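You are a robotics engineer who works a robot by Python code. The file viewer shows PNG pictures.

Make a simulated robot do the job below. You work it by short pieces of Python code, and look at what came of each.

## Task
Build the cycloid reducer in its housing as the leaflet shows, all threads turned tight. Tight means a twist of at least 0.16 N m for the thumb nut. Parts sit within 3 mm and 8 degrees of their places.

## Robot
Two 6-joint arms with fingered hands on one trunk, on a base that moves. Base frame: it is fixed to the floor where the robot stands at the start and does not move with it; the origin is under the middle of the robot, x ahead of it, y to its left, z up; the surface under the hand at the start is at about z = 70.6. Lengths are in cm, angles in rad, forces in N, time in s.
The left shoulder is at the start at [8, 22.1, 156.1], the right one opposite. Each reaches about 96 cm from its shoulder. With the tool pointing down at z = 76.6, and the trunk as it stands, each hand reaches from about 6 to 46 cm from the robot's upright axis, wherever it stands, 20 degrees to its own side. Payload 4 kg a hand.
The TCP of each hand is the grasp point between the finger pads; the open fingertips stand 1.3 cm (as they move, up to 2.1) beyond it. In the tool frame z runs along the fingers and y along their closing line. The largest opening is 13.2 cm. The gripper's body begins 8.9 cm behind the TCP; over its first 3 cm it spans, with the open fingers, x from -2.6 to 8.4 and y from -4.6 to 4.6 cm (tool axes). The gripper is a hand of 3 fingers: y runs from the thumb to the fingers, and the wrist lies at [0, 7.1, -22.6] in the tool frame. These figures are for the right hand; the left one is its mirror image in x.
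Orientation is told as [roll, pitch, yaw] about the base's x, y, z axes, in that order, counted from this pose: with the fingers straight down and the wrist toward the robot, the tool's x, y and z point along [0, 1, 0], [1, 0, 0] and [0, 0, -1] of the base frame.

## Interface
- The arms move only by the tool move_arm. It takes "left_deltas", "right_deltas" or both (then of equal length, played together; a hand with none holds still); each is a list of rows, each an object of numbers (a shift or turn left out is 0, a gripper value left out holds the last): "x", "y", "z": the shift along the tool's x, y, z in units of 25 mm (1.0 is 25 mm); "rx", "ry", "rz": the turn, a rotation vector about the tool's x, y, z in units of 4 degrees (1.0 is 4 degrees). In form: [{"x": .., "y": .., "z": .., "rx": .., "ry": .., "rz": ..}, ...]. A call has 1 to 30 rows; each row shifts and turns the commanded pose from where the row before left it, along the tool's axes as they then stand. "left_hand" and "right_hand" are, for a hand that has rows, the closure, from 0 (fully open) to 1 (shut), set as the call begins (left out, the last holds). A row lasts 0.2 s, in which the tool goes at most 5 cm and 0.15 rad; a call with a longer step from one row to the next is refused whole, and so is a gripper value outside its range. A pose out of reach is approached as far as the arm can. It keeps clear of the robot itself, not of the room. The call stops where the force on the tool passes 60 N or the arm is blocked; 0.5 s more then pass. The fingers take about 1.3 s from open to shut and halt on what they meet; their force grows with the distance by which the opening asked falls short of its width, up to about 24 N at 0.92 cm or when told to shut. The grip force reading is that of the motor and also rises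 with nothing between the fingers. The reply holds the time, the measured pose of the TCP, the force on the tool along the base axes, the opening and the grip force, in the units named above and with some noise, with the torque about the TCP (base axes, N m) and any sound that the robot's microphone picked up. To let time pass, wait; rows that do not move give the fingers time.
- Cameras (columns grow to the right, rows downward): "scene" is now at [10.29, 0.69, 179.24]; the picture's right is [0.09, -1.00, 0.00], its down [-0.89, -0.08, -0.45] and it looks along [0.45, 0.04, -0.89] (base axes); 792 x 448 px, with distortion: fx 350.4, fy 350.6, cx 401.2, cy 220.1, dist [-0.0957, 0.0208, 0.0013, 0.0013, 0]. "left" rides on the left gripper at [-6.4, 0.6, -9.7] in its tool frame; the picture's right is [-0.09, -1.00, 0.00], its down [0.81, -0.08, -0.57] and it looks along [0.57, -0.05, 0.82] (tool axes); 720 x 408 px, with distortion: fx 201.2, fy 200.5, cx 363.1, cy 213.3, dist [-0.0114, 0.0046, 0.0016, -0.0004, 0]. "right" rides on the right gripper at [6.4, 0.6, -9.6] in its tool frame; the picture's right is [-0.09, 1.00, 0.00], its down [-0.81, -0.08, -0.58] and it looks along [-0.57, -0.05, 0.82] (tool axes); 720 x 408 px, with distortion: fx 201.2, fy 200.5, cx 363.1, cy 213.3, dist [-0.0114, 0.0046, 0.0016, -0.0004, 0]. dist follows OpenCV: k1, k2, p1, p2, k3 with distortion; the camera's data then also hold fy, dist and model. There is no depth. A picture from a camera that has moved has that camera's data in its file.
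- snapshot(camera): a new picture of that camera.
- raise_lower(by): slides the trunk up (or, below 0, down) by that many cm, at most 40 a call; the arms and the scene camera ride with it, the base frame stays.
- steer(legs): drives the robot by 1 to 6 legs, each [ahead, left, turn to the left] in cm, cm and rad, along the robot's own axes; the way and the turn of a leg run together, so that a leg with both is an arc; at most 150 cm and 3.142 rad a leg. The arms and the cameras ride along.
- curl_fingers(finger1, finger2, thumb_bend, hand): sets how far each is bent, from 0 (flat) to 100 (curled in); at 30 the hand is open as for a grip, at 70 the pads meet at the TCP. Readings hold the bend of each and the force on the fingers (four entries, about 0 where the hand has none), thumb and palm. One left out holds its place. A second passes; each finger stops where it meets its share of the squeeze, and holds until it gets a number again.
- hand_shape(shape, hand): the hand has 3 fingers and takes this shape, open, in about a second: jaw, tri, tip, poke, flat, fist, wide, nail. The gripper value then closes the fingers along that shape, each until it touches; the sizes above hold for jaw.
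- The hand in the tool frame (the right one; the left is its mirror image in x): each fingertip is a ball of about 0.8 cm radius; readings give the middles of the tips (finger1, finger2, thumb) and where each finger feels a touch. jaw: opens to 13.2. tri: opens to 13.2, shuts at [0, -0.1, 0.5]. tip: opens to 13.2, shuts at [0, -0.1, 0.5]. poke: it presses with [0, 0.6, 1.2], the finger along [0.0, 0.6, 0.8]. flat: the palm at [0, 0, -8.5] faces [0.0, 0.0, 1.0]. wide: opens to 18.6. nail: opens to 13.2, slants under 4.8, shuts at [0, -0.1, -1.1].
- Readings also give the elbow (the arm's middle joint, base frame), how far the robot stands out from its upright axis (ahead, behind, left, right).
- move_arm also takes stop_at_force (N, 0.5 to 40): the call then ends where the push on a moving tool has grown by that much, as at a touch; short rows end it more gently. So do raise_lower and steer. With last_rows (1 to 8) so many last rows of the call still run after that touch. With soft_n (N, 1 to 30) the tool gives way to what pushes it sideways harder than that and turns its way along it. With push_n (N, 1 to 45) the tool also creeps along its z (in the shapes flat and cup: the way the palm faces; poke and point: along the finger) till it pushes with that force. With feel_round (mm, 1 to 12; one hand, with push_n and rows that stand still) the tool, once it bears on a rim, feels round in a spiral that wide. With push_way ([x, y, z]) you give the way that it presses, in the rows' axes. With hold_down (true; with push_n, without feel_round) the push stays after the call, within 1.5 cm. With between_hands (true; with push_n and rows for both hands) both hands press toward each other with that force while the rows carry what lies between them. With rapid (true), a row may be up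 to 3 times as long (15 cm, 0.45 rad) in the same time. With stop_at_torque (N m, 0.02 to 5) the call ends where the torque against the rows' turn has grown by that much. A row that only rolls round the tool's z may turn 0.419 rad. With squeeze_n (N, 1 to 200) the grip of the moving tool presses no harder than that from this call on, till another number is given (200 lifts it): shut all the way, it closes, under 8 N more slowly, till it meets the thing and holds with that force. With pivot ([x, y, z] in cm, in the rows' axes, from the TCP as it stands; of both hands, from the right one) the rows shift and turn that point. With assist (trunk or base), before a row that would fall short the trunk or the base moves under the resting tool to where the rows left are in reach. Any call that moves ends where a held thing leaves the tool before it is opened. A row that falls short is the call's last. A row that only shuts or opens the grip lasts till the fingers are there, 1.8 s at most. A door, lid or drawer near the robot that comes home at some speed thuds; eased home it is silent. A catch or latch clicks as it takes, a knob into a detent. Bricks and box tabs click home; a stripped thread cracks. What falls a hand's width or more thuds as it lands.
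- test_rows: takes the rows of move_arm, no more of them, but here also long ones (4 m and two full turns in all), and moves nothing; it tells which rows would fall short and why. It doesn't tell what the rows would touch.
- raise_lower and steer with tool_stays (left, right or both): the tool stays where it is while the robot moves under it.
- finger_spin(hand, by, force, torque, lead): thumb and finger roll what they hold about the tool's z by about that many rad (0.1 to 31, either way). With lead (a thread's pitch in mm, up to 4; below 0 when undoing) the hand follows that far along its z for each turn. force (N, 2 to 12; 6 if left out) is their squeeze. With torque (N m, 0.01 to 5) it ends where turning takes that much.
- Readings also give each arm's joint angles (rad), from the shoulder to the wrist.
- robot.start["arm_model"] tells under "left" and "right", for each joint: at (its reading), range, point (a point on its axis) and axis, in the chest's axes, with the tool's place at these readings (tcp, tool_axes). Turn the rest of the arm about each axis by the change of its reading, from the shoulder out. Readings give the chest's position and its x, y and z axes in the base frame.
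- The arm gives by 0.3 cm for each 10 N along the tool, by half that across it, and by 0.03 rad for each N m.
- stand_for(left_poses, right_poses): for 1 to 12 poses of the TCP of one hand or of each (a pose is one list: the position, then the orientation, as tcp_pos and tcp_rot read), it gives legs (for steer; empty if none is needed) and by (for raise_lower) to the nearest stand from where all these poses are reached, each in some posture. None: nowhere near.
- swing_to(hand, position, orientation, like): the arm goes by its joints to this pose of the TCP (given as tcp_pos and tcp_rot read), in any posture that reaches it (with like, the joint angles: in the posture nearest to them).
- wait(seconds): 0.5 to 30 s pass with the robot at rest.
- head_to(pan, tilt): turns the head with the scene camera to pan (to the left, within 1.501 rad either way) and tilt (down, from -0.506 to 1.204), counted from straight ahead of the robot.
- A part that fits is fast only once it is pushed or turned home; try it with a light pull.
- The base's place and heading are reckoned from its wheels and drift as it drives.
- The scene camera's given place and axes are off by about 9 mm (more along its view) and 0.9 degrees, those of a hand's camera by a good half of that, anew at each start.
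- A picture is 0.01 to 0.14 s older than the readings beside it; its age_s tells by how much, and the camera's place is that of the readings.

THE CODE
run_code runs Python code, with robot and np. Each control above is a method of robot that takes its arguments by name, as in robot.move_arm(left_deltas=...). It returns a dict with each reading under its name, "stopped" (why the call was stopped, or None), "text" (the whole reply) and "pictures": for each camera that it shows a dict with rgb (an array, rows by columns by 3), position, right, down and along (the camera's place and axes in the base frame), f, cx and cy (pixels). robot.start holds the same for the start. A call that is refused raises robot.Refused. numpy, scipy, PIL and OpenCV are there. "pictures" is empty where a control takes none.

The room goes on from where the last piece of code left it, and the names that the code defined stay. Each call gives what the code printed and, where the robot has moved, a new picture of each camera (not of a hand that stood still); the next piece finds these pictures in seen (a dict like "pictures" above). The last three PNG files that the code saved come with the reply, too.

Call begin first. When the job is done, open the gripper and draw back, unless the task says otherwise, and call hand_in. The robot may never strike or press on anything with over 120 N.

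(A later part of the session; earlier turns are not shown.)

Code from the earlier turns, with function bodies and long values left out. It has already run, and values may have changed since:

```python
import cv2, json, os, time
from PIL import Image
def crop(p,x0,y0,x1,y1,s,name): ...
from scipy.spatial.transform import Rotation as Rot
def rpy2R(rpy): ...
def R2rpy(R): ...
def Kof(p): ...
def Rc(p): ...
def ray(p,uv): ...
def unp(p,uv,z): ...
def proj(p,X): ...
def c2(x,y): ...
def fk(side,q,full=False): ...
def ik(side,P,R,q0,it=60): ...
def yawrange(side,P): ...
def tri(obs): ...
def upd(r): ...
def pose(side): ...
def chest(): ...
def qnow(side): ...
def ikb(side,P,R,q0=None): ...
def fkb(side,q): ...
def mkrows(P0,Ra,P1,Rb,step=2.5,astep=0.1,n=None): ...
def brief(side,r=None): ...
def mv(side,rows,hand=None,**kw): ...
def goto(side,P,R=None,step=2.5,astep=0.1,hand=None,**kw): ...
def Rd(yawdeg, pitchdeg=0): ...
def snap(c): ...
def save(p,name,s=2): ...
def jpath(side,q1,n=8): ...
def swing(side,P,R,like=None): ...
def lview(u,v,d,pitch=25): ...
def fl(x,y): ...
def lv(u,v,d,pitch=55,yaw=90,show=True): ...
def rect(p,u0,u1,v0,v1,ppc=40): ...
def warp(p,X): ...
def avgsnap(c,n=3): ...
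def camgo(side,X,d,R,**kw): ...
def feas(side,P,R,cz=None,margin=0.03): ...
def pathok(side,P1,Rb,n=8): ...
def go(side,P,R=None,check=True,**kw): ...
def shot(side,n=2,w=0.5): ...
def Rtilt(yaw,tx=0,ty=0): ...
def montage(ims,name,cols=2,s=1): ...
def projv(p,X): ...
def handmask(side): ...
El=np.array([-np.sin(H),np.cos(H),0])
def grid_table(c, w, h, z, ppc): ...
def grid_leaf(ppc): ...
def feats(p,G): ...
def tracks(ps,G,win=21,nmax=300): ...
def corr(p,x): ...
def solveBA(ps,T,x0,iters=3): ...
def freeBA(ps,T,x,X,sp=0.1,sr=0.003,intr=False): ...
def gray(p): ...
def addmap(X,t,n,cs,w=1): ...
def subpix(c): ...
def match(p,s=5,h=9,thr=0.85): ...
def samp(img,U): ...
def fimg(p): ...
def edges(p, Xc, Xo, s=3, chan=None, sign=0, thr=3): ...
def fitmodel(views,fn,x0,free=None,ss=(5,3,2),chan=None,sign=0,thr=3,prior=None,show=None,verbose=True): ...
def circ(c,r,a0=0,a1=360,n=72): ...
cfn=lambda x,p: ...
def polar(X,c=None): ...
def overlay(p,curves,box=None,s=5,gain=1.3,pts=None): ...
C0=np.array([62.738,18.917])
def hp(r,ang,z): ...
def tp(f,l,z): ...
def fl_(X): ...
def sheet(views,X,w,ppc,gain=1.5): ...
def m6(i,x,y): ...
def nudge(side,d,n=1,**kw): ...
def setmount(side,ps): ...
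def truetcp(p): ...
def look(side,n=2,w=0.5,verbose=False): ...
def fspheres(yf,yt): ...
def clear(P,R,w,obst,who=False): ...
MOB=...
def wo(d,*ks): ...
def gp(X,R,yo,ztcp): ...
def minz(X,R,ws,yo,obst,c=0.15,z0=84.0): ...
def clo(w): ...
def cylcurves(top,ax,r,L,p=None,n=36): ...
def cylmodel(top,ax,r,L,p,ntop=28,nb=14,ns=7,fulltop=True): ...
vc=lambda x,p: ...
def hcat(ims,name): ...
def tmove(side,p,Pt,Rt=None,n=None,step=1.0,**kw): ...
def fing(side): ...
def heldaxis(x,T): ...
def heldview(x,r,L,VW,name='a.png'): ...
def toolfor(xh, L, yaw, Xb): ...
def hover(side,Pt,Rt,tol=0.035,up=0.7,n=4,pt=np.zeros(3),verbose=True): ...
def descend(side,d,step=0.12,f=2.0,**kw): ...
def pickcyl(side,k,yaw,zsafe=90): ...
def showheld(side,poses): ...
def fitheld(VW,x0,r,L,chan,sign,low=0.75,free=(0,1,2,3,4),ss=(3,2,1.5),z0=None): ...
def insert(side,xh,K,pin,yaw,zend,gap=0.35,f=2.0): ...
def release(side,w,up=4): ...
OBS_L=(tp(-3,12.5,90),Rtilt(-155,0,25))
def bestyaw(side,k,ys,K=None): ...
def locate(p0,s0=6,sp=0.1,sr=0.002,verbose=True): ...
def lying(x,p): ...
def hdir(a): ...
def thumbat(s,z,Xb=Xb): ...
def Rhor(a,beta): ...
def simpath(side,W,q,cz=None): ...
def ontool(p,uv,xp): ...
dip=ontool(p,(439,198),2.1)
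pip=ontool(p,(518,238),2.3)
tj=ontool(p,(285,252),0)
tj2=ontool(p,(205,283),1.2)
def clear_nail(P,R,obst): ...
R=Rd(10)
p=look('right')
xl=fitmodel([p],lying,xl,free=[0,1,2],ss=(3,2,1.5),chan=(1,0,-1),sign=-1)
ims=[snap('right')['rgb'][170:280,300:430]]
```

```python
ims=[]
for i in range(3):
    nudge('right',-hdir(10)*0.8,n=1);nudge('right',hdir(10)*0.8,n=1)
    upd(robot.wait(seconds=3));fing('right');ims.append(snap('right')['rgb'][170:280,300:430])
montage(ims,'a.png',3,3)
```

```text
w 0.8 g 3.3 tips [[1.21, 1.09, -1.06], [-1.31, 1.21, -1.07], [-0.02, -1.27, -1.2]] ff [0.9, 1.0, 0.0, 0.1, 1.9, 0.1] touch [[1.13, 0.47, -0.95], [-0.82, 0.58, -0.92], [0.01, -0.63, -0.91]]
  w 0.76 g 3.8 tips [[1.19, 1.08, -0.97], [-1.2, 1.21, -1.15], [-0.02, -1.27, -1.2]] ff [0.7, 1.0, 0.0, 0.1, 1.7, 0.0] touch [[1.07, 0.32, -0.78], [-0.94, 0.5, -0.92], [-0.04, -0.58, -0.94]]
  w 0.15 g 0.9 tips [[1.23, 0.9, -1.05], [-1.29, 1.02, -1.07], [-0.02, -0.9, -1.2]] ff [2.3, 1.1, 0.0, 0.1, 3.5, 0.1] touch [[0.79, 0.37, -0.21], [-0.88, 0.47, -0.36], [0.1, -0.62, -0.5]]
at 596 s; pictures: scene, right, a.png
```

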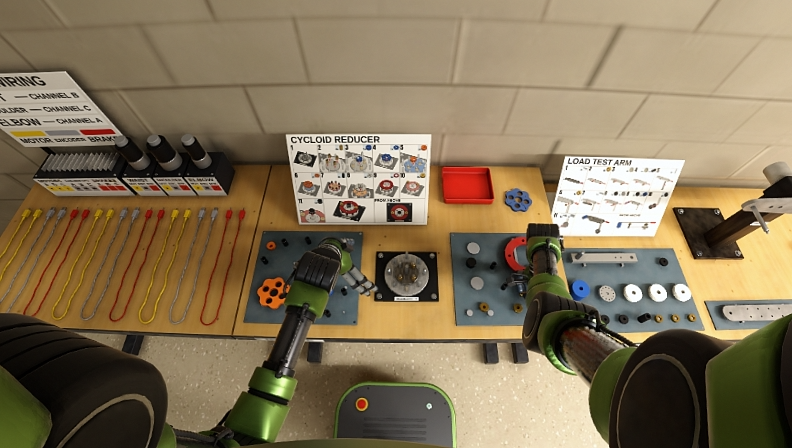

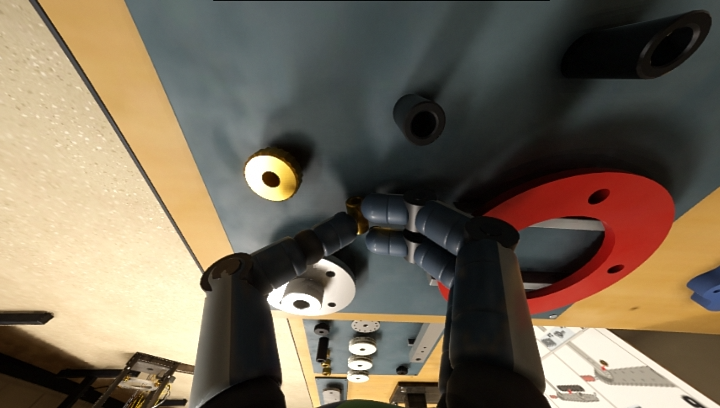

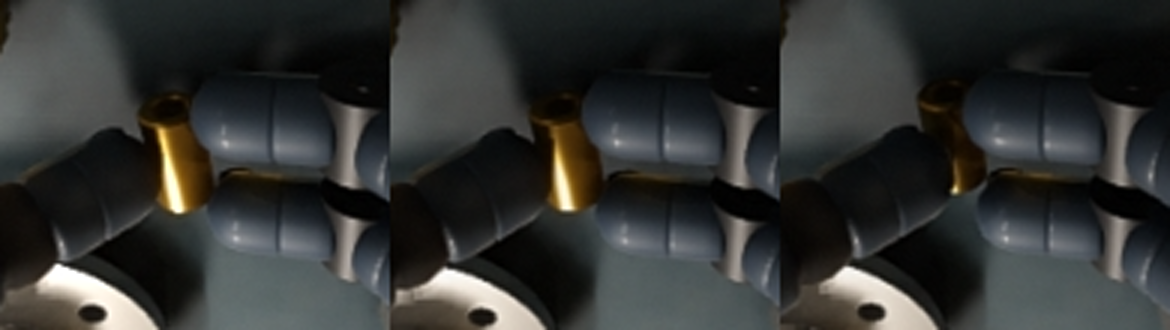

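```python
mv('right',[{}],hand=clo(2.2),squeeze_n=200);upd(robot.wait(seconds=0.5))
nudge('right',[0,0,2.5],n=4)
Xb=np.r_[xl[:2],81.38]
def carryW(a,X0,y0):
    return [(np.r_[X0[:2],80.4],Rd(y0)),(np.r_[X0[:2],84.6],Rd(y0)),(tp(-8,-34.5,84.8),Rhor(140,86)),(tp(-11,-30,85),Rhor(105,80)),(tp(-12,-19,85.3),Rhor(102,55)),(tp(-11.5,-8,85),Rhor(a,30)),(tp(-11,-4,83.2),Rhor(a,10)),(tp(-11,-4,81.8),Rhor(a,10))]
for cz in (155,153.5):
    print(cz);q1=simpath('right',carryW(112,Xb,10),qnow('right'),cz)
W=carryW(112,Xb,10)
OBS=dict(MOB);OBS['base']=(C0[0],C0[1],8.0,81.1)
for i,(f,l,r_) in enumerate(((-10.3,-18.4,.9),(-11.2,-23.8,.9),(-2.2,-20,1.7))): X_=tp(f,l,0);OBS['ped%d'%i]=(X_[0],X_[1],r_,82.0)
for (P0,Ra),(P1,Rb) in zip(W[:-1],W[1:]):
    rv=Rot.from_matrix(Ra.T@Rb).as_rotvec()
    print(np.linalg.norm(rv),min(clear_nail(P0+(P1-P0)*t,Ra@Rot.from_rotvec(rv*t).as_matrix(),OBS)[0] for t in np.linspace(0,1,8)))
```

```text
155
 -> [ -4.892 -34.667] 84.6 err 0.0000 q6min -1.93 q4min 0.83 [ 0.315  0.257  0.     1.051 -0.329 -1.928 -0.505]
 -> [ -8.  -34.5] 84.8 err 0.0209 q6min -2.01 q4min 1.05 [ 0.508  0.176  0.     1.166  0.193 -2.007  0.187]
 -> [-11. -30.] 85.0 err 0.0045 q6min -2.01 q4min 1.19 [ 0.581 -0.084  0.     1.468  0.573 -1.818  0.682]
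 -> [-12. -19.] 85.3 err 0.0000 q6min -1.79 q4min 1.50 [ 0.476 -0.394  0.     1.62   0.901 -1.421  0.42 ]
 -> [-11.5  -8. ] 85.0 err 0.0000 q6min -1.40 q4min 1.37 [ 0.173 -0.412  0.     1.367  1.367 -1.155 -0.167]
 -> [-11.  -4.] 83.2 err 0.0000 q6min -1.17 q4min 0.81 [-0.045 -0.209  0.     0.806  1.945 -1.17  -0.901]
 -> [-11.  -4.] 81.8 err 0.0001 q6min -1.20 q4min 0.66 [-0.045 -0.142  0.     0.658  1.975 -1.2   -0.982]
153.5
 -> [ -4.892 -34.667] 84.6 err 0.0000 q6min -1.98 q4min 0.93 [ 0.315  0.24   0.     1.122 -0.336 -1.978 -0.524]
 -> [ -8.  -34.5] 84.8 err 0.0876 q6min -2.01 q4min 1.12 [ 0.508  0.162  0.     1.232  0.198 -2.007  0.199]
 -> [-11. -30.] 85.0 err 0.0672 q6min -2.01 q4min 1.26 [ 0.581 -0.096  0.     1.525  0.58  -1.856  0.708]
 -> [-12. -19.] 85.3 err 0.0000 q6min -1.83 q4min 1.55 [ 0.476 -0.411  0.     1.679  0.896 -1.447  0.453]
 -> [-11.5  -8. ] 85.0 err 0.0000 q6min -1.42 q4min 1.44 [ 0.173 -0.44   0.     1.44   1.348 -1.165 -0.12 ]
 -> [-11.  -4.] 83.2 err 0.0000 q6min -1.15 q4min 0.93 [-0.045 -0.266  0.     0.933  1.916 -1.145 -0.829]
 -> [-11.  -4.] 81.8 err 0.0000 q6min -1.17 q4min 0.82 [-0.045 -0.214  0.     0.816  1.943 -1.168 -0.896]
0.0 (0.12, 'ring')
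0.8752737284469451 (2.67, 'nut2')
0.6194992780689411 (2.63, 'nut2')
0.43941302596299675 (2.7, 'nut2')
0.46942790188267897 (2.83, 'ped0')
0.3490658503988659 (4.38, 'base')
0.0 (4.26, 'base')
at 599 s; pictures: scene, right
```

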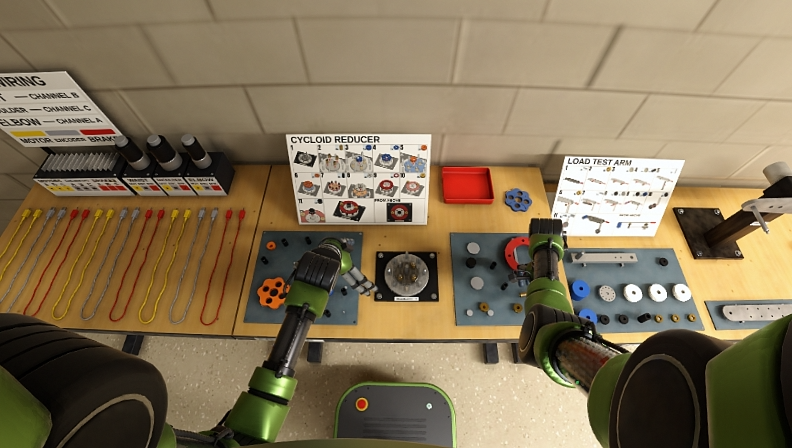

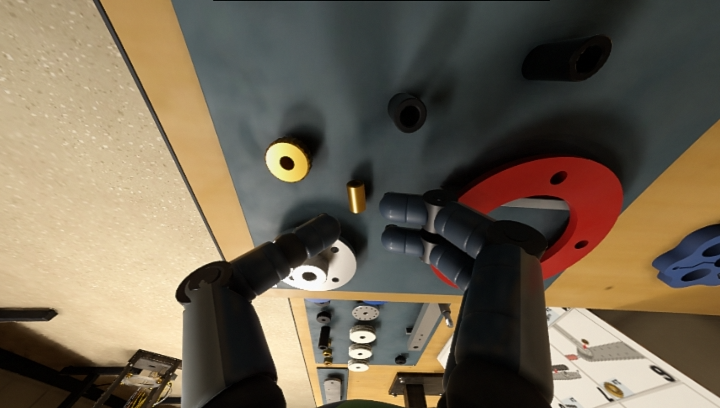

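```python
upd(robot.raise_lower(by=-1.2));print(chest()[0])
def carryW(a,y0):
    return [(np.r_[Xb[:2],83.8],Rd(y0)),(tp(-8,-34.5,83.8),Rhor(140,88)),(tp(-11,-30,84.2),Rhor(105,80)),(tp(-12,-19,85.0),Rhor(102,55)),(tp(-11.5,-8,84.6),Rhor(a,30)),(tp(-11,-4,83.2),Rhor(a,10))]
W=carryW(112,10)
q1=simpath('right',[pose('right')]+W,qnow('right'))
def pathrows(P0,R0_,W,step=2.5,astep=0.125):
    rows=[]
    for P1,R1 in W: rows+=mkrows(P0,R0_,P1,R1,step,astep);P0,R0_=P1,R1
    return rows
rows=pathrows(*pose('right'),W);print(len(rows))
print(robot.test_rows(right_deltas=rows[:30])['text'])
```

```text
[ 14.67  26.35 155.8 ]
 -> [ -4.892 -34.667] 83.8 err 0.0001 q6min -1.87 q4min 0.90 [ 0.315  0.28   0.     0.968 -0.323 -1.87  -0.485]
 -> [ -8.  -34.5] 83.8 err 0.0000 q6min -1.96 q4min 0.97 [ 0.491  0.202  0.     1.076  0.171 -1.957  0.204]
 -> [-11. -30.] 84.2 err 0.0000 q6min -1.95 q4min 1.11 [ 0.582 -0.07   0.     1.405  0.567 -1.777  0.654]
 -> [-12. -19.] 85.0 err 0.0000 q6min -1.75 q4min 1.44 [ 0.478 -0.381  0.     1.576  0.904 -1.403  0.394]
 -> [-11.5  -8. ] 84.6 err 0.0000 q6min -1.38 q4min 1.31 [ 0.176 -0.389  0.     1.307  1.382 -1.15  -0.208]
 -> [-11.  -4.] 83.2 err 0.0000 q6min -1.19 q4min 0.73 [-0.042 -0.174  0.     0.727  1.959 -1.187 -0.945]
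27
every row is in reach
right fingertips at the last pose, as now bent (base frame): [[51.0, 14.0, 84.5], [50.6, 13.9, 82.2], [49.6, 17.6, 83.4]]
at 600 s; pictures: scene, right, left
```

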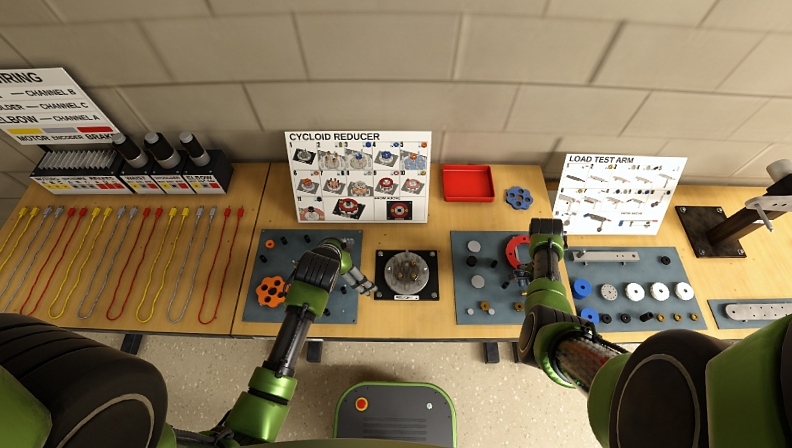

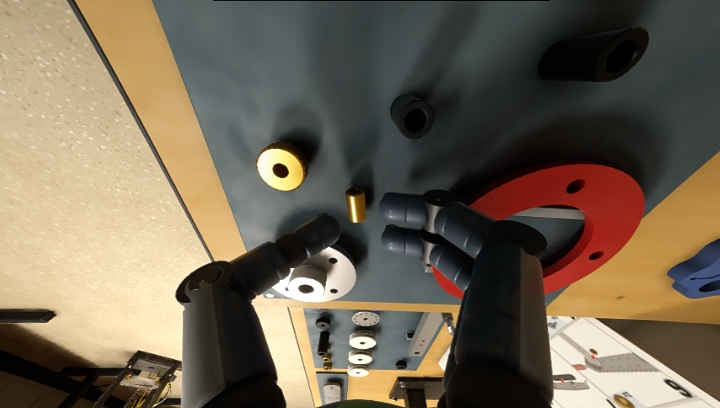

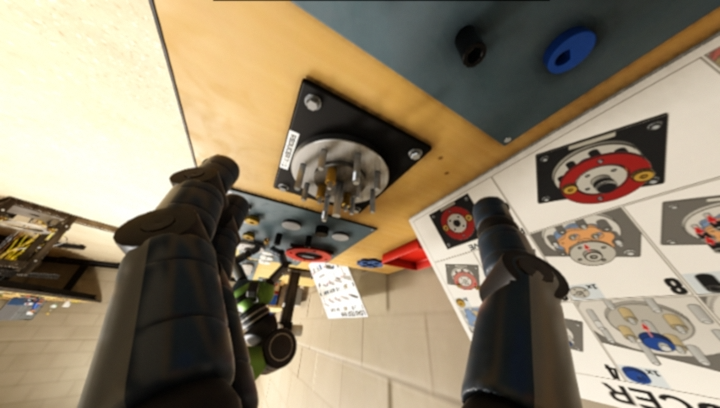

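```python
mv('right',[{}],hand=clo(1.0))
r=mv('right',rows,stop_at_force=5);brief('right');print(fl_(pose('right')[0]))
if not r['stopped']:
    r=descend('right',1.8,step=0.1,f=1.5);fing('right')
    p=look('right',verbose=True);print(p['true'][0])
```

```text
right t 616.0 pos [51.39, 16.02, 83.09] rot [1.399, -0.002, -1.286] F [-1.2, -0.2, -0.8] T [-0.02, 0.0, -0.01] w 1.0 g 0.1 stop None
[-11.01   -3.993]
right t 620.0 pos [51.22, 16.23, 81.6] rot [1.399, -0.003, -1.285] F [0.1, 0.2, 1.0] T [-0.01, 0.03, 0.01] w 1.0 g 0.1 stop stopped in row 18 (right hand): the force on the tool changed by as much as was asked; the commanded pose now lies on the row's line, as far along as the tool got
  w 1.0 g 0.1 tips [[1.18, 1.29, -1.07], [-1.24, 1.3, -1.01], [-0.03, -1.38, -1.2]] ff [0.0, 1.2, 0.0, 0.1, 0.0, 0.1] touch [None, [-1.87, 1.32, -0.9], None]
loc n 63 table 5 med 0.12 dpos [0.166 0.196 0.178] drot [ 0.6  0.3 -1.7] sd 0.042
[51.35  16.182 81.781]
at 621 s; pictures: scene, right
```

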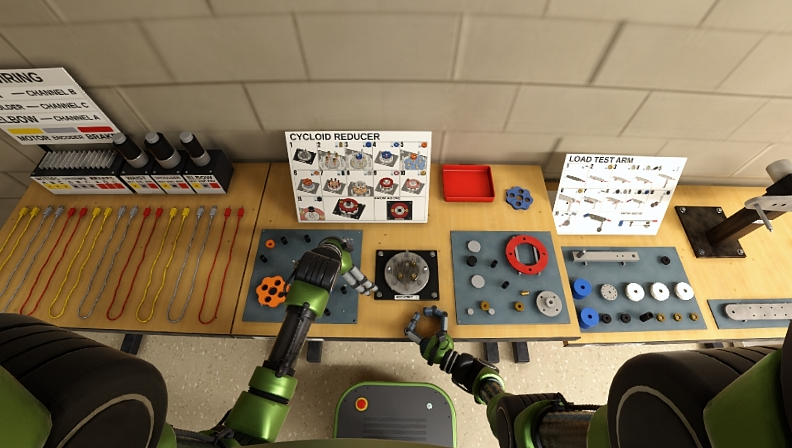

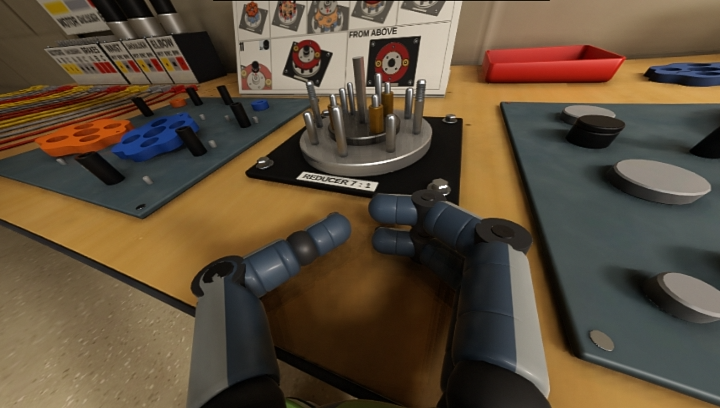

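```python
nudge('right',[0,0,1.6],n=2)
rows=pathrows(*pose('right'),W[::-1][1:]);r=mv('right',rows,hand=clo(2.2));brief('right')
nudge('right',[0,0,-1.2],n=2)
p=look('right')
xl=fitmodel([p],lying,xl,free=[0,1,2],ss=(6,4,3,2,1.5),chan=(1,0,-1),sign=-1);print(fl_(xl),p['true'][0])
R=Rd(xl[2]);print(clear_nail(np.r_[xl[:2],80.5],R,MOB))
r=tmove('right',p,np.r_[xl[:2],81.1]-R[:,1]*0.08+R[:,0]*0.05,R,step=0.3,stop_at_force=2);brief('right')
r=descend('right',1.0,step=0.08,f=2);fing('right')
p=look('right')
xl=fitmodel([p],lying,xl,free=[0,1,2],ss=(3,2,1.5),chan=(1,0,-1),sign=-1);t=p['true'][1].T@(np.r_[xl[:2],81.38]-p['true'][0]);print(t, 'x at z=-0.85:',t[0]+(t[2]+.85)*0.75)
Image.fromarray(overlay(p,[lying(xl,p)[0]],box=(260,160,470,310),s=4)).save('a.png')
```

```text
right t 627.1 pos [54.55, -15.11, 83.76] rot [0.005, 0.0, 0.076] F [1.0, -0.1, -0.1] T [0.01, 0.02, -0.02] w 2.14 g 0.0 stop None
fit [54.239, -15.534, 9.851, 81.38, 1.95] n 20 med 0.09
[ -5.088 -35.118] [ 54.266 -15.212  82.488]
[(0.26, 'ring'), (0.8, 'hub'), (0.86, 'rail0')]
right t 630.0 pos [54.27, -15.3, 81.17] rot [0.005, 0.0, 0.076] F [-0.1, -0.3, -0.7] T [-0.04, -0.05, 0.03] w 2.14 g 0.0 stop None
right t 632.7 pos [54.38, -15.31, 80.46] rot [0.004, 0.002, 0.076] F [0.1, -0.5, -0.4] T [0.01, -0.01, -0.01] w 2.19 g 0.2 stop stopped in row 11 (right hand): the force on the tool changed by as much as was asked; the commanded pose now lies on the row's line, as far along as the tool got
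  w 2.19 g 0.2 tips [[1.21, 1.93, -1.1], [-1.17, 1.94, -1.15], [0.1, -1.95, -1.25]] ff [0.0, 0.1, 0.0, 0.1, 0.5, 0.0] touch [None, None, [-0.33, -1.96, -0.12]]
fit [54.392, -15.639, 9.515, 81.38, 1.95] n 20 med 0.08
[-0.17   0.061 -0.881] x at z=-0.85: -0.1934663559141626
at 633 s; pictures: scene, right, a.png
```

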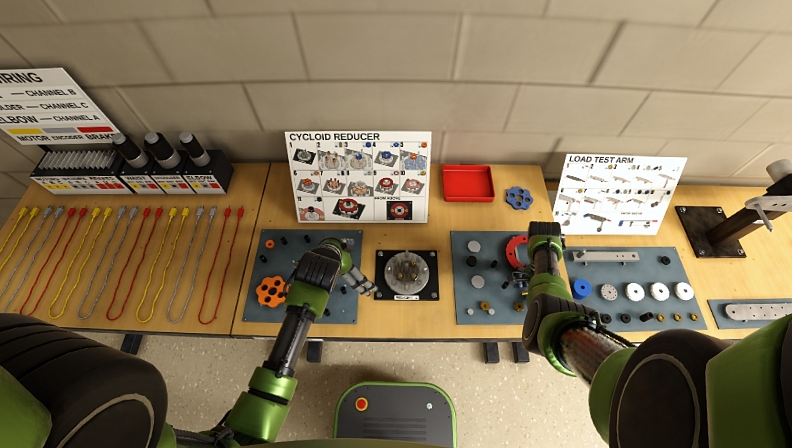

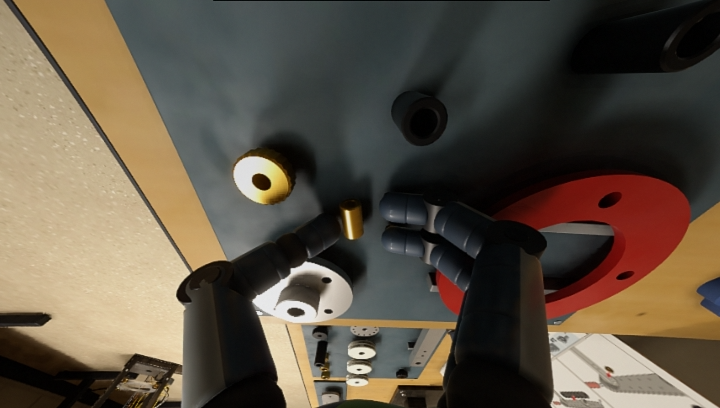

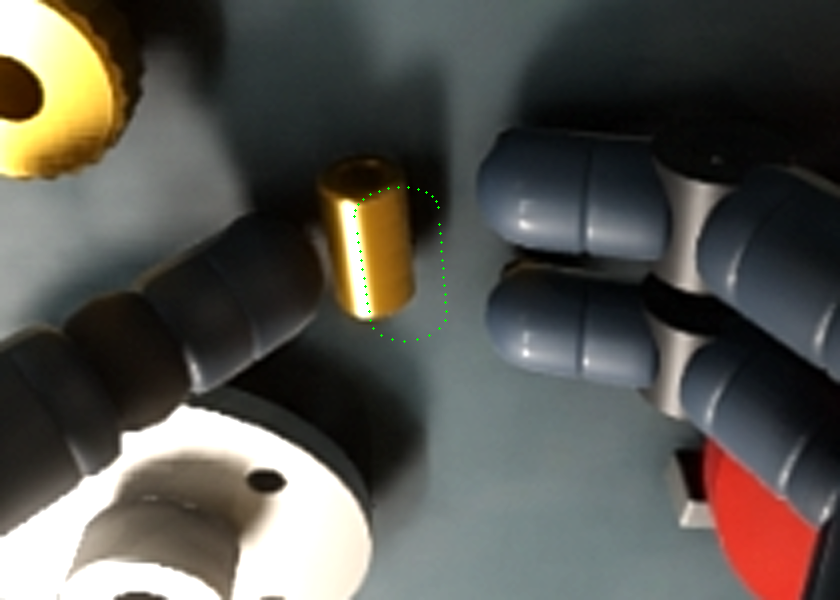

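```python
def fitlying(p,x0):
    I=fimg(p);m=((I[...,0]-I[...,2])>12).astype('u1');n,lab,st,cen=cv2.connectedComponentsWithStats(m)
    u=projv(p,np.r_[x0[:2],81.38][None])[0];k=[i for i in range(1,n) if 150<st[i,4]<1200];i=min(k,key=lambda i:np.linalg.norm(cen[i]-u))
    X_=unp(p,cen[i],81.38)
    x=fitmodel([p],lying,[X_[0],X_[1],x0[2],81.38,2.0],free=[0,1,2],ss=(3,2,1.5),chan=(1,0,-1),sign=-1)
    t=p['true'][1].T@(np.r_[x[:2],81.38]-p['true'][0]);t[0]+=(t[2]+.85)*.75;print('in tool',t);return x,t
xl,t=fitlying(p,xl)
R=pose('right')[1];d=R[:,0]*(t[0]-0.05)+R[:,1]*(t[1]-0.05)
nudge('right',[0,0,0.4]);nudge('right',d,n=2);r=descend('right',0.8,step=0.08,f=2)
p=look('right');xl,t=fitlying(p,xl)
Image.fromarray(overlay(p,[lying(xl,p)[0]],box=(260,160,470,310),s=4)).save('a.png')
```

```text
fit [53.891, -15.143, 8.151, 81.38, 2.0] n 36 med 0.17
in tool [ 0.341 -0.401 -0.879]
right t 636.5 pos [54.02, -15.06, 80.44] rot [0.004, 0.0, 0.076] F [0.3, 0.1, -0.5] T [-0.01, 0.02, 0.02] w 2.19 g 0.2 stop stopped in row 7 (right hand): the force on the tool changed by as much as was asked; the commanded pose now lies on the row's line, as far along as the tool got
fit [54.032, -15.319, 8.343, 81.38, 2.0] n 43 med 0.27
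in tool [ 0.019  0.096 -0.763]
at 637 s; pictures: scene, right, a.png
```

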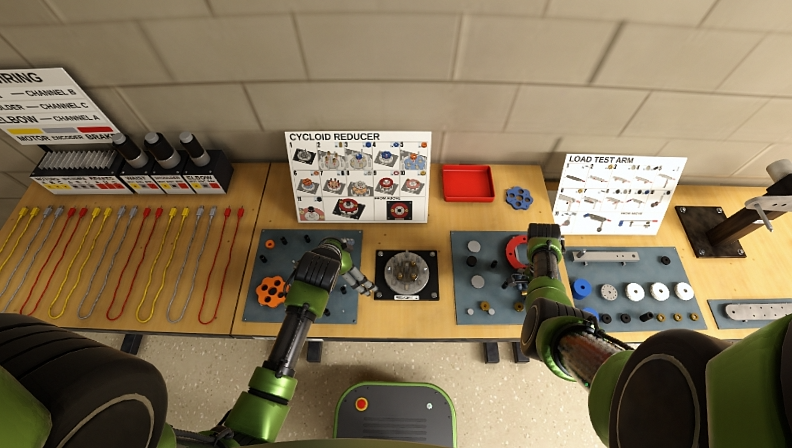

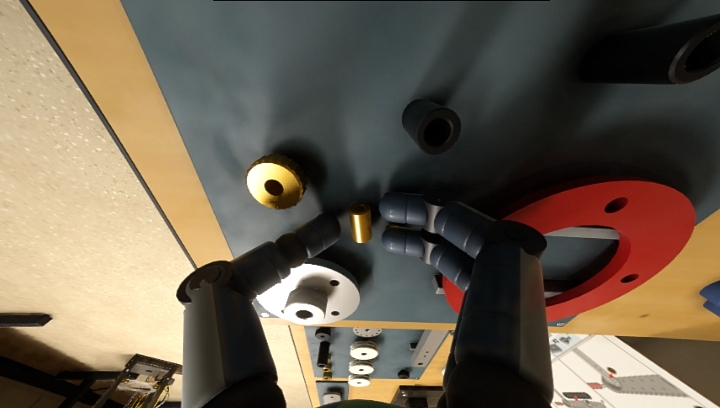

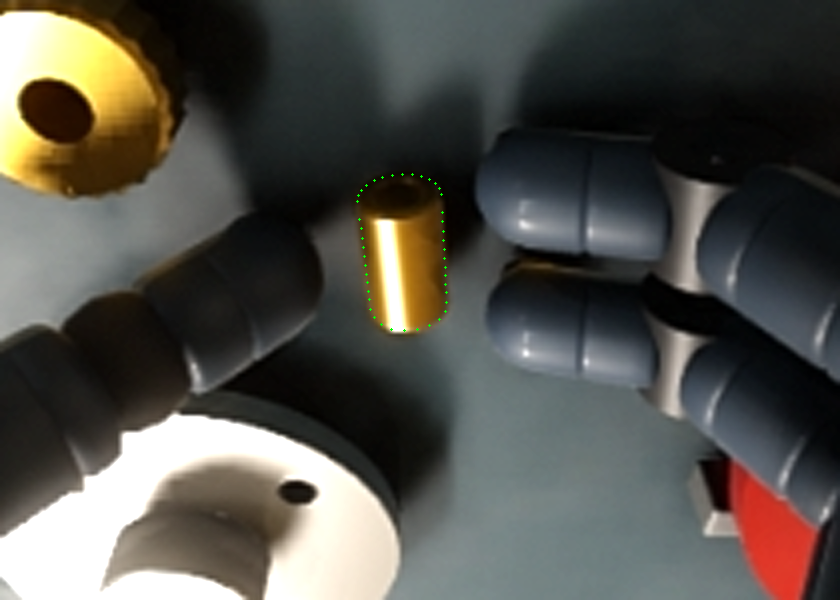

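```python
Xb=np.r_[xl[:2],81.38];W=carryW(112,10);W[-1]=(tp(-11,-4,82.3),Rhor(112,10))
r=mv('right',[{}]*4,push_n=3)
r=mv('right',[{}]*8,hand=1.0,squeeze_n=4,push_n=3);brief('right');fing('right')
if r['right_gripper_width']>0.8:
    P,R=pose('right');rows=mkrows(P,R,P+[0,0,1.6],R,n=2)+pathrows(P+[0,0,1.6],R,W);print(len(rows))
    r=mv('right',rows[:30])
    if len(rows)>30 and not r['stopped']: r=mv('right',rows[30:])
    brief('right');fing('right');s1=r['pictures'].get('right') or snap('right')
    if not r['stopped']:
        r=descend('right',max(0.1,pose('right')[0][2]-81.62),step=0.15,f=1.5);fing('right');s2=snap('right')
        mv('right',[{}],hand=clo(3.2),squeeze_n=200);upd(robot.wait(seconds=0.7));fing('right');s3=snap('right')
        montage([s['rgb'][170:280,300:430] for s in (s1,s2,s3)],'a.png',3,3.5)
```

```text
right t 640.2 pos [53.89, -15.1, 80.38] rot [0.003, -0.001, 0.075] F [-1.1, 0.9, 2.7] T [-0.04, 0.05, 0.02] w 0.8 g 4.1 stop None
  w 0.8 g 4.1 tips [[1.15, 1.24, -1.08], [-1.24, 1.16, -1.12], [-0.01, -1.15, -1.26]] ff [1.9, 2.0, 0.1, 0.0, 5.5, 0.1] touch [[0.99, 0.64, -0.89], [-1.11, 0.58, -1.01], [-0.04, -0.68, -0.82]]
at 640 s; pictures: scene, right
```

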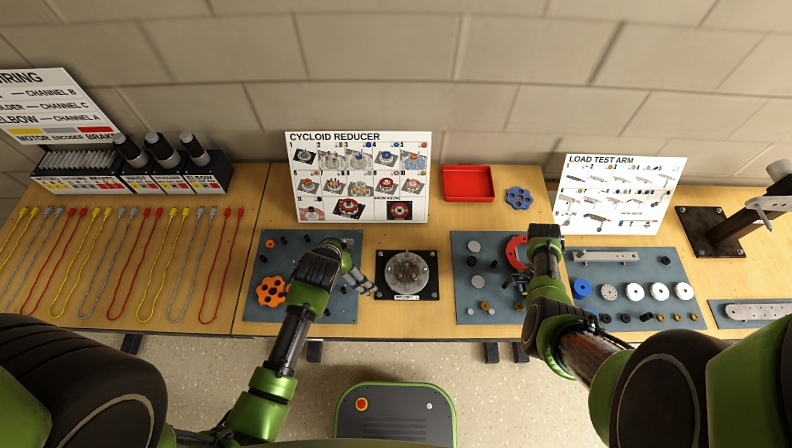

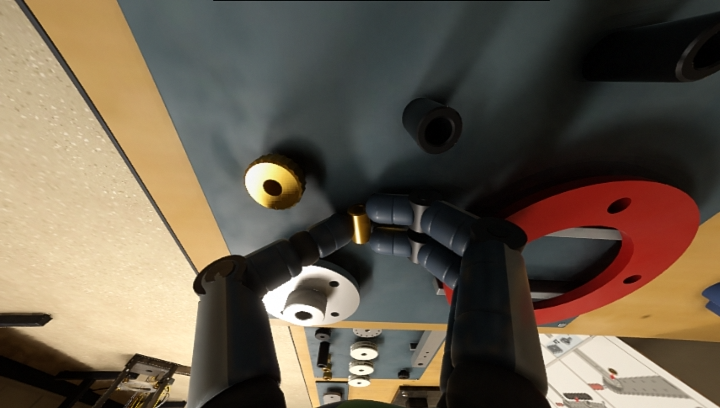

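```python
P,R=pose('right');rows=mkrows(P,R,P+[0,0,1.6],R,n=2)+pathrows(P+[0,0,1.6],R,W);print(len(rows))
r=mv('right',rows[:30])
if len(rows)>30 and not r['stopped']: r=mv('right',rows[30:])
brief('right');fing('right');s1=snap('right')
if not r['stopped']:
    r=descend('right',max(0.1,pose('right')[0][2]-81.62),step=0.15,f=1.5);fing('right');s2=snap('right')
    mv('right',[{}],hand=clo(3.2),squeeze_n=200);upd(robot.wait(seconds=0.7));fing('right');s3=snap('right')
    montage([s['rgb'][170:280,300:430] for s in (s1,s2,s3)],'a.png',3,3.5)
```

```text
29
right t 646.6 pos [51.37, 16.12, 82.23] rot [1.398, 0.001, -1.283] F [-0.5, -0.1, -0.7] T [0.0, 0.0, 0.0] w 0.77 g 4.0 stop None
  w 0.77 g 4.0 tips [[1.15, 1.24, -1.08], [-1.24, 1.16, -1.12], [-0.01, -1.15, -1.26]] ff [1.5, 1.2, 0.0, 0.0, 2.5, 0.1] touch [[1.04, 0.47, -0.9], [-1.16, 0.48, -0.93], [0.04, -0.53, -1.04]]
right t 648.4 pos [51.31, 16.05, 81.7] rot [1.395, 0.002, -1.28] F [0.1, -0.7, 1.8] T [-0.09, 0.02, 0.01] w 0.65 g 3.2 stop stopped in row 5 (right hand): the force on the tool changed by as much as was asked; the commanded pose now lies on the row's line, as far along as the tool got
  w 0.65 g 3.2 tips [[1.23, 1.05, -0.98], [-1.24, 1.16, -1.12], [-0.01, -1.15, -1.26]] ff [1.1, 2.8, 0.1, 0.0, 2.0, 0.0] touch [[0.97, 0.5, -0.86], [-1.53, 0.83, -0.92], [0.02, -0.48, -0.87]]
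  w 3.21 g 0.1 tips [[1.19, 2.39, -1.12], [-1.14, 2.42, -1.01], [-0.08, -2.52, -1.21]] ff [0.0, 1.6, 0.1, 0.0, 0.0, 0.0] touch [None, [-1.84, 2.42, -0.91], None]
at 651 s; pictures: scene, right, a.png
```

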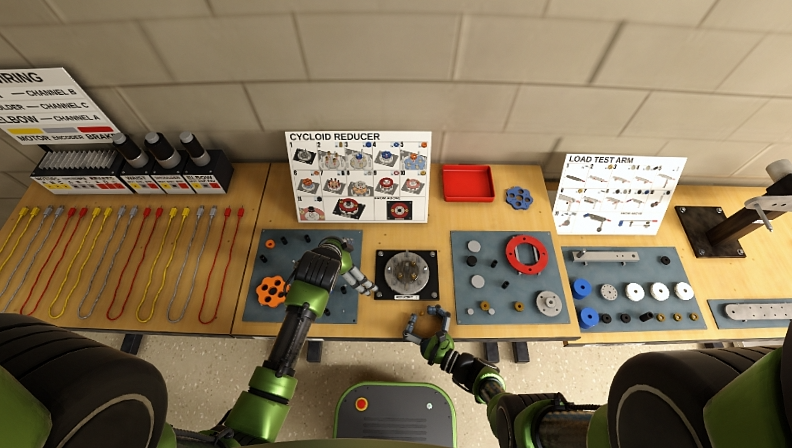

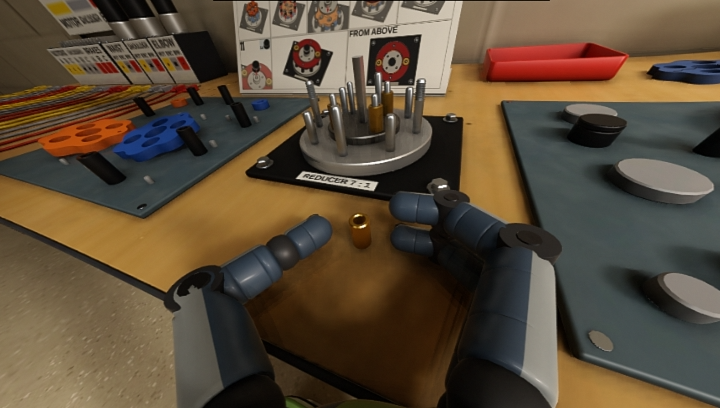

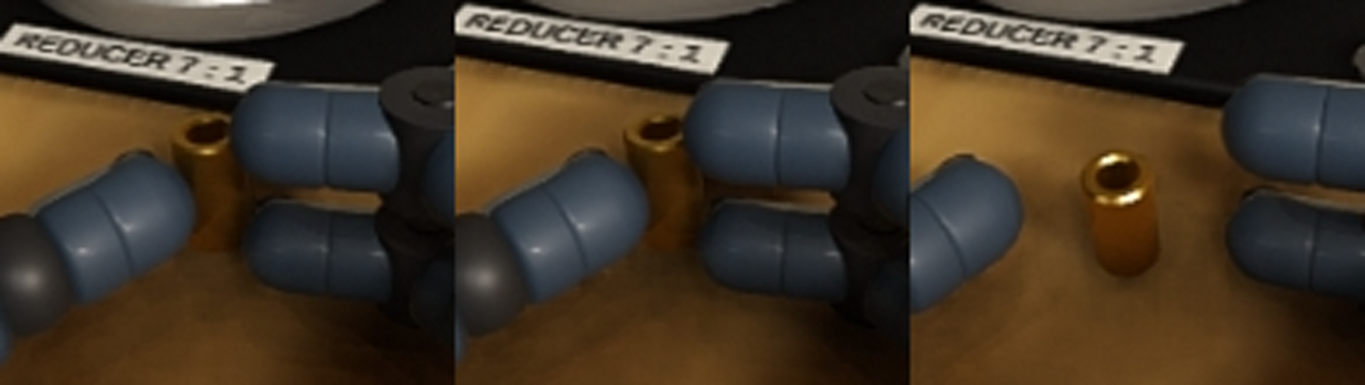

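```python
ps0=look('right',verbose=True)
nudge('right',[0,0,1.0],n=2);go('right',pose('right')[0]+[0,0,12]-hdir(112)*1)
Pt=tp(-10,-14,96);Rt=Rd(120);q=feas('right',Pt,Rt)[0];print(q,qnow('right'));jpath('right',q,7)
```

```text
loc n 60 table 2 med 0.10 dpos [0.129 0.167 0.144] drot [-0.2 -2.8  0.6] sd 0.055
[-0.396 -0.221  0.     1.905 -0.691 -1.577 -1.742] [-0.01  -0.51   0.     1.475  1.745 -1.096 -0.499]
[50.165 15.796 94.776] z [ 0.944  0.282 -0.174] wrist [30.898  2.669 98.694] elbow [  4.996   4.935 121.228]
[49.434 21.313 95.935] z [ 0.808  0.582 -0.093] wrist [ 35.122   3.273 101.284] elbow [  6.623   3.933 120.551]
[47.384 24.337 94.754] z [ 0.555  0.814 -0.173] wrist [ 38.919   4.401 104.231] elbow [  8.341   3.147 119.955]
[45.77  23.728 92.289] z [ 0.274  0.876 -0.397] wrist [ 42.209   5.974 107.486] elbow [ 10.124   2.585 119.443]
[45.964 19.553 90.455] z [ 0.065  0.729 -0.681] wrist [ 44.928   7.897 110.997] elbow [ 11.947   2.254 119.014]
[48.205 13.021 91.281] z [-0.02   0.408 -0.913] wrist [ 47.031  10.073 114.707] elbow [ 13.783   2.155 118.671]
[51.417  5.96  96.   ] z [ 0. -0. -1.] wrist [ 48.494  12.395 118.56 ] elbow [ 15.605   2.289 118.414]
at 654 s; pictures: scene, right
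```

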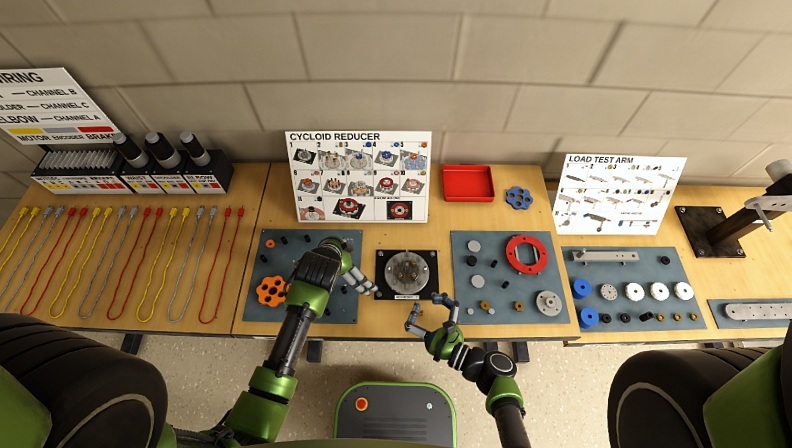

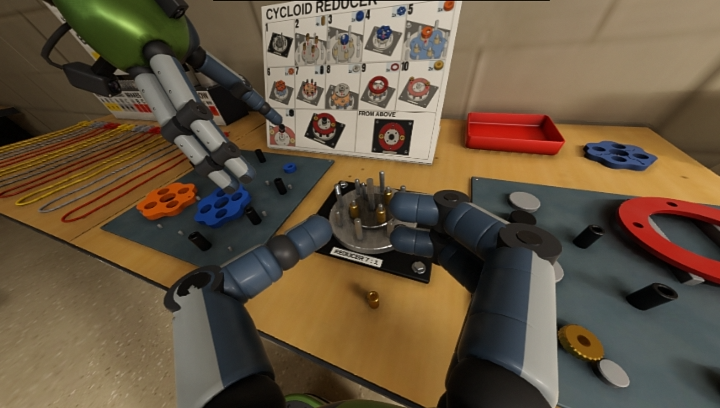

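```python
go('left',pose('left')[0]+El*14)
swing('right',Pt,Rt,q);brief('right')
upd(robot.raise_lower(by=-3.8));print(chest()[0])
upd(robot.hand_shape(shape='tip',hand='right'))
go('left',*OBS_L)
X_=unp(ps0,(359,219),82.2);print(fl_(X_))
R=Rd(115)
go('right',gp(X_,R,.43,88),R,hand=clo(2.2));p1_=look('right',verbose=True)
go('right',gp(X_,R,.43,85),R);p2_=look('right',verbose=True)
x=fitmodel([ps0,p1_,p2_],lambda x,p:circ(x[:3],x[3],n=24),np.r_[X_,.34],ss=(3,2,1.5),chan=(.5,.5,0),sign=1)
hcat([overlay(p,[vc(np.r_[x[:3],.585,2.05],p)[0],circ(x[:3],x[3],n=16)[0]],s=8,gain=1.4) for p in (ps0,p1_,p2_)],'a.png')
```

```text
right t 659.6 pos [51.45, 6.07, 96.06] rot [0.001, -0.006, 1.994] F [-0.6, 0.2, -0.3] T [-0.01, -0.03, 0.0] w 3.28 g 0.1 stop None
[ 14.67  26.48 152.22]
[-11.856  -4.301]
loc n 36 table 7 med 0.13 dpos [0.105 0.068 0.001] drot [0.2 1.9 0.3] sd 0.030
loc n 25 table 7 med 0.14 dpos [ 0.16  -0.04   0.013] drot [0.1 3.5 0.1] sd 0.029
fit [50.849, 15.901, 81.709, 0.415] n 69 med 0.31
at 667 s; pictures: scene, right, left, a.png
```

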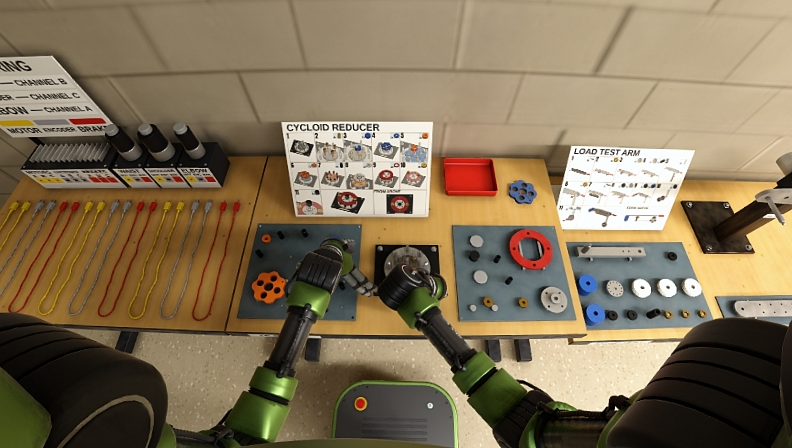

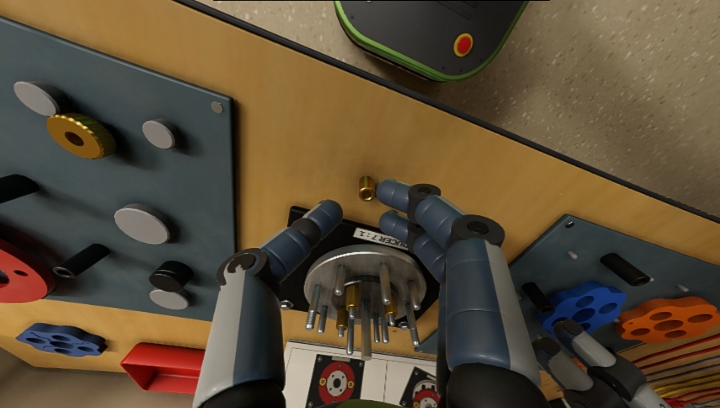

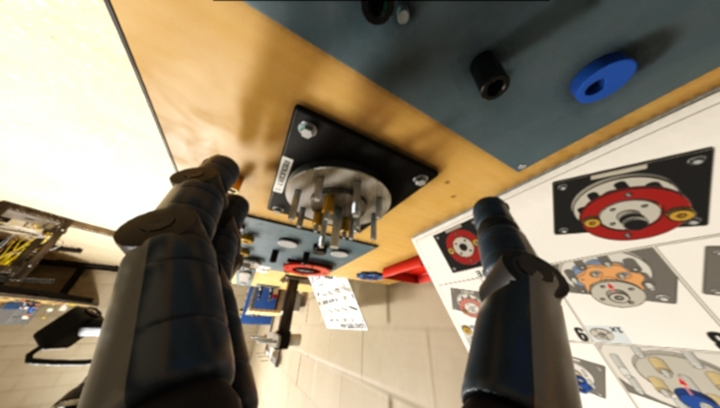

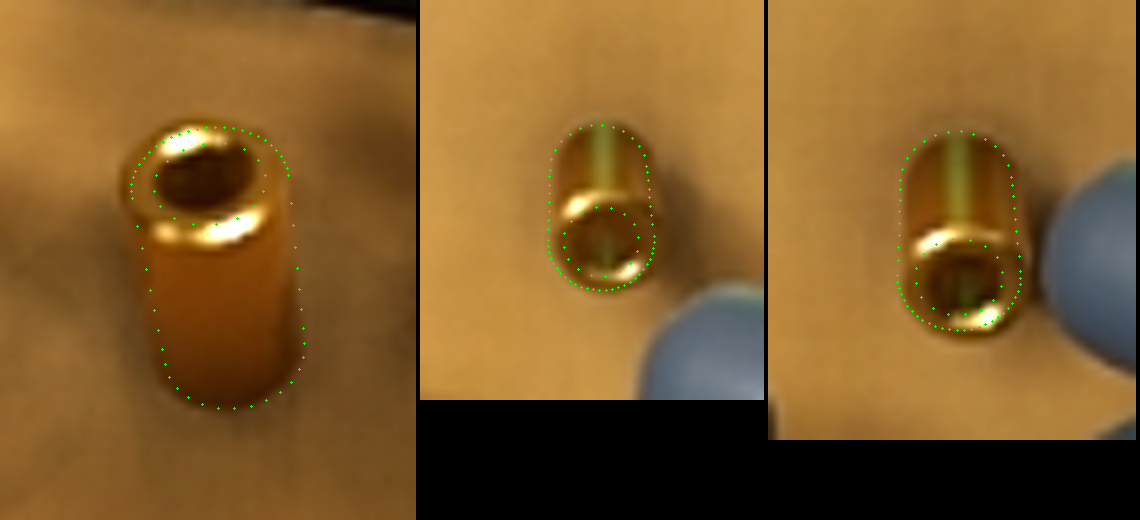

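```python
x=fitmodel([ps0,p1_,p2_],vc,np.r_[x[:2],81.9,.585,2.0],free=[0,1,2,4],ss=(3,2,1.5),chan=(0,.5,.5),sign=1,thr=1.5)
hcat([overlay(p,[vc(x,p)[0]],s=8,gain=1.4) for p in (ps0,p1_,p2_)],'a.png')
print(p2_['true'][0],p2_['tcp'][0],p2_['true'][1].T@(x[:3]-p2_['true'][0]))
```

```text
fit [50.847, 15.966, 81.821, 0.585, 2.211] n 157 med 0.27
[50.644 15.391 85.009] [50.54 15.41 84.92] [-0.394  0.468  3.188]
at 667 s; pictures: a.png
```

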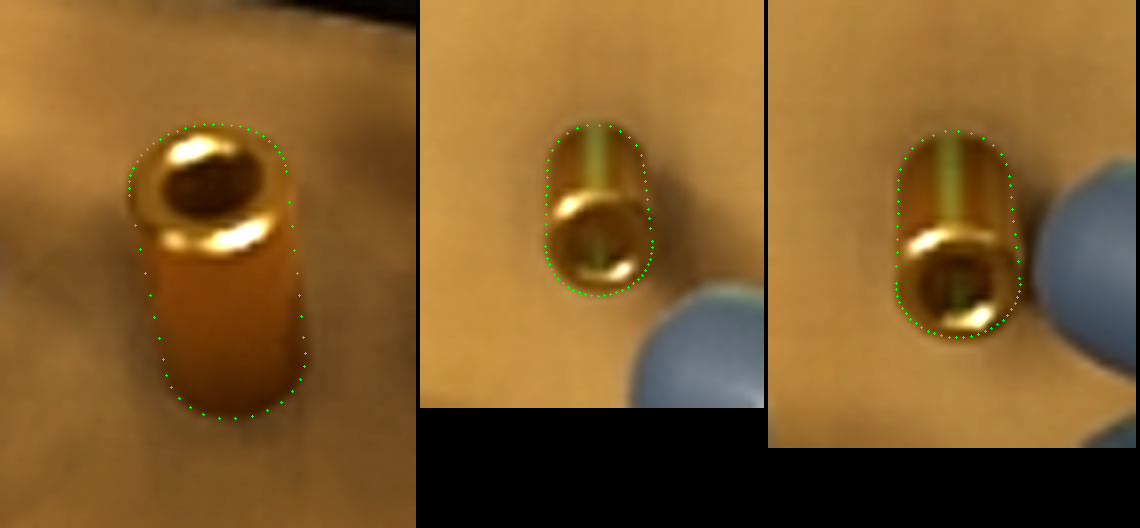

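```python
go('right',gp(x[:3],Rd(115),.43,87.5))
go('right',gp(x[:3],Rd(180),.43,87.5),Rd(180));p3_=look('right',verbose=True)
go('right',gp(x[:3],Rd(180),.43,87.5)+Rd(180)[:,0]*-6+[0,0,1],Rtilt(170,0,20));p4_=look('right',verbose=True)
x=fitmodel([p1_,p2_,p3_,p4_],vc,np.r_[x[:2],82.1,.585,2.05],free=[0,1,2,4],ss=(5,3,2,1.5),chan=(0,.5,.5),sign=1,thr=1.5)
hcat([overlay(p,[vc(x,p)[0]],s=8,gain=1.4) for p in (p1_,p2_,p3_,p4_)],'a.png')
```

```text
loc n 58 table 14 med 0.23 dpos [0.129 0.09  0.136] drot [-0.8  1.5 -0. ] sd 0.034
loc n 38 table 20 med 0.22 dpos [ 0.143 -0.094  0.049] drot [-0.3  0.5 -0.4] sd 0.029
fit [50.527, 15.874, 81.872, 0.585, 1.46] n 194 med 0.30
at 673 s; pictures: scene, right, a.png
```

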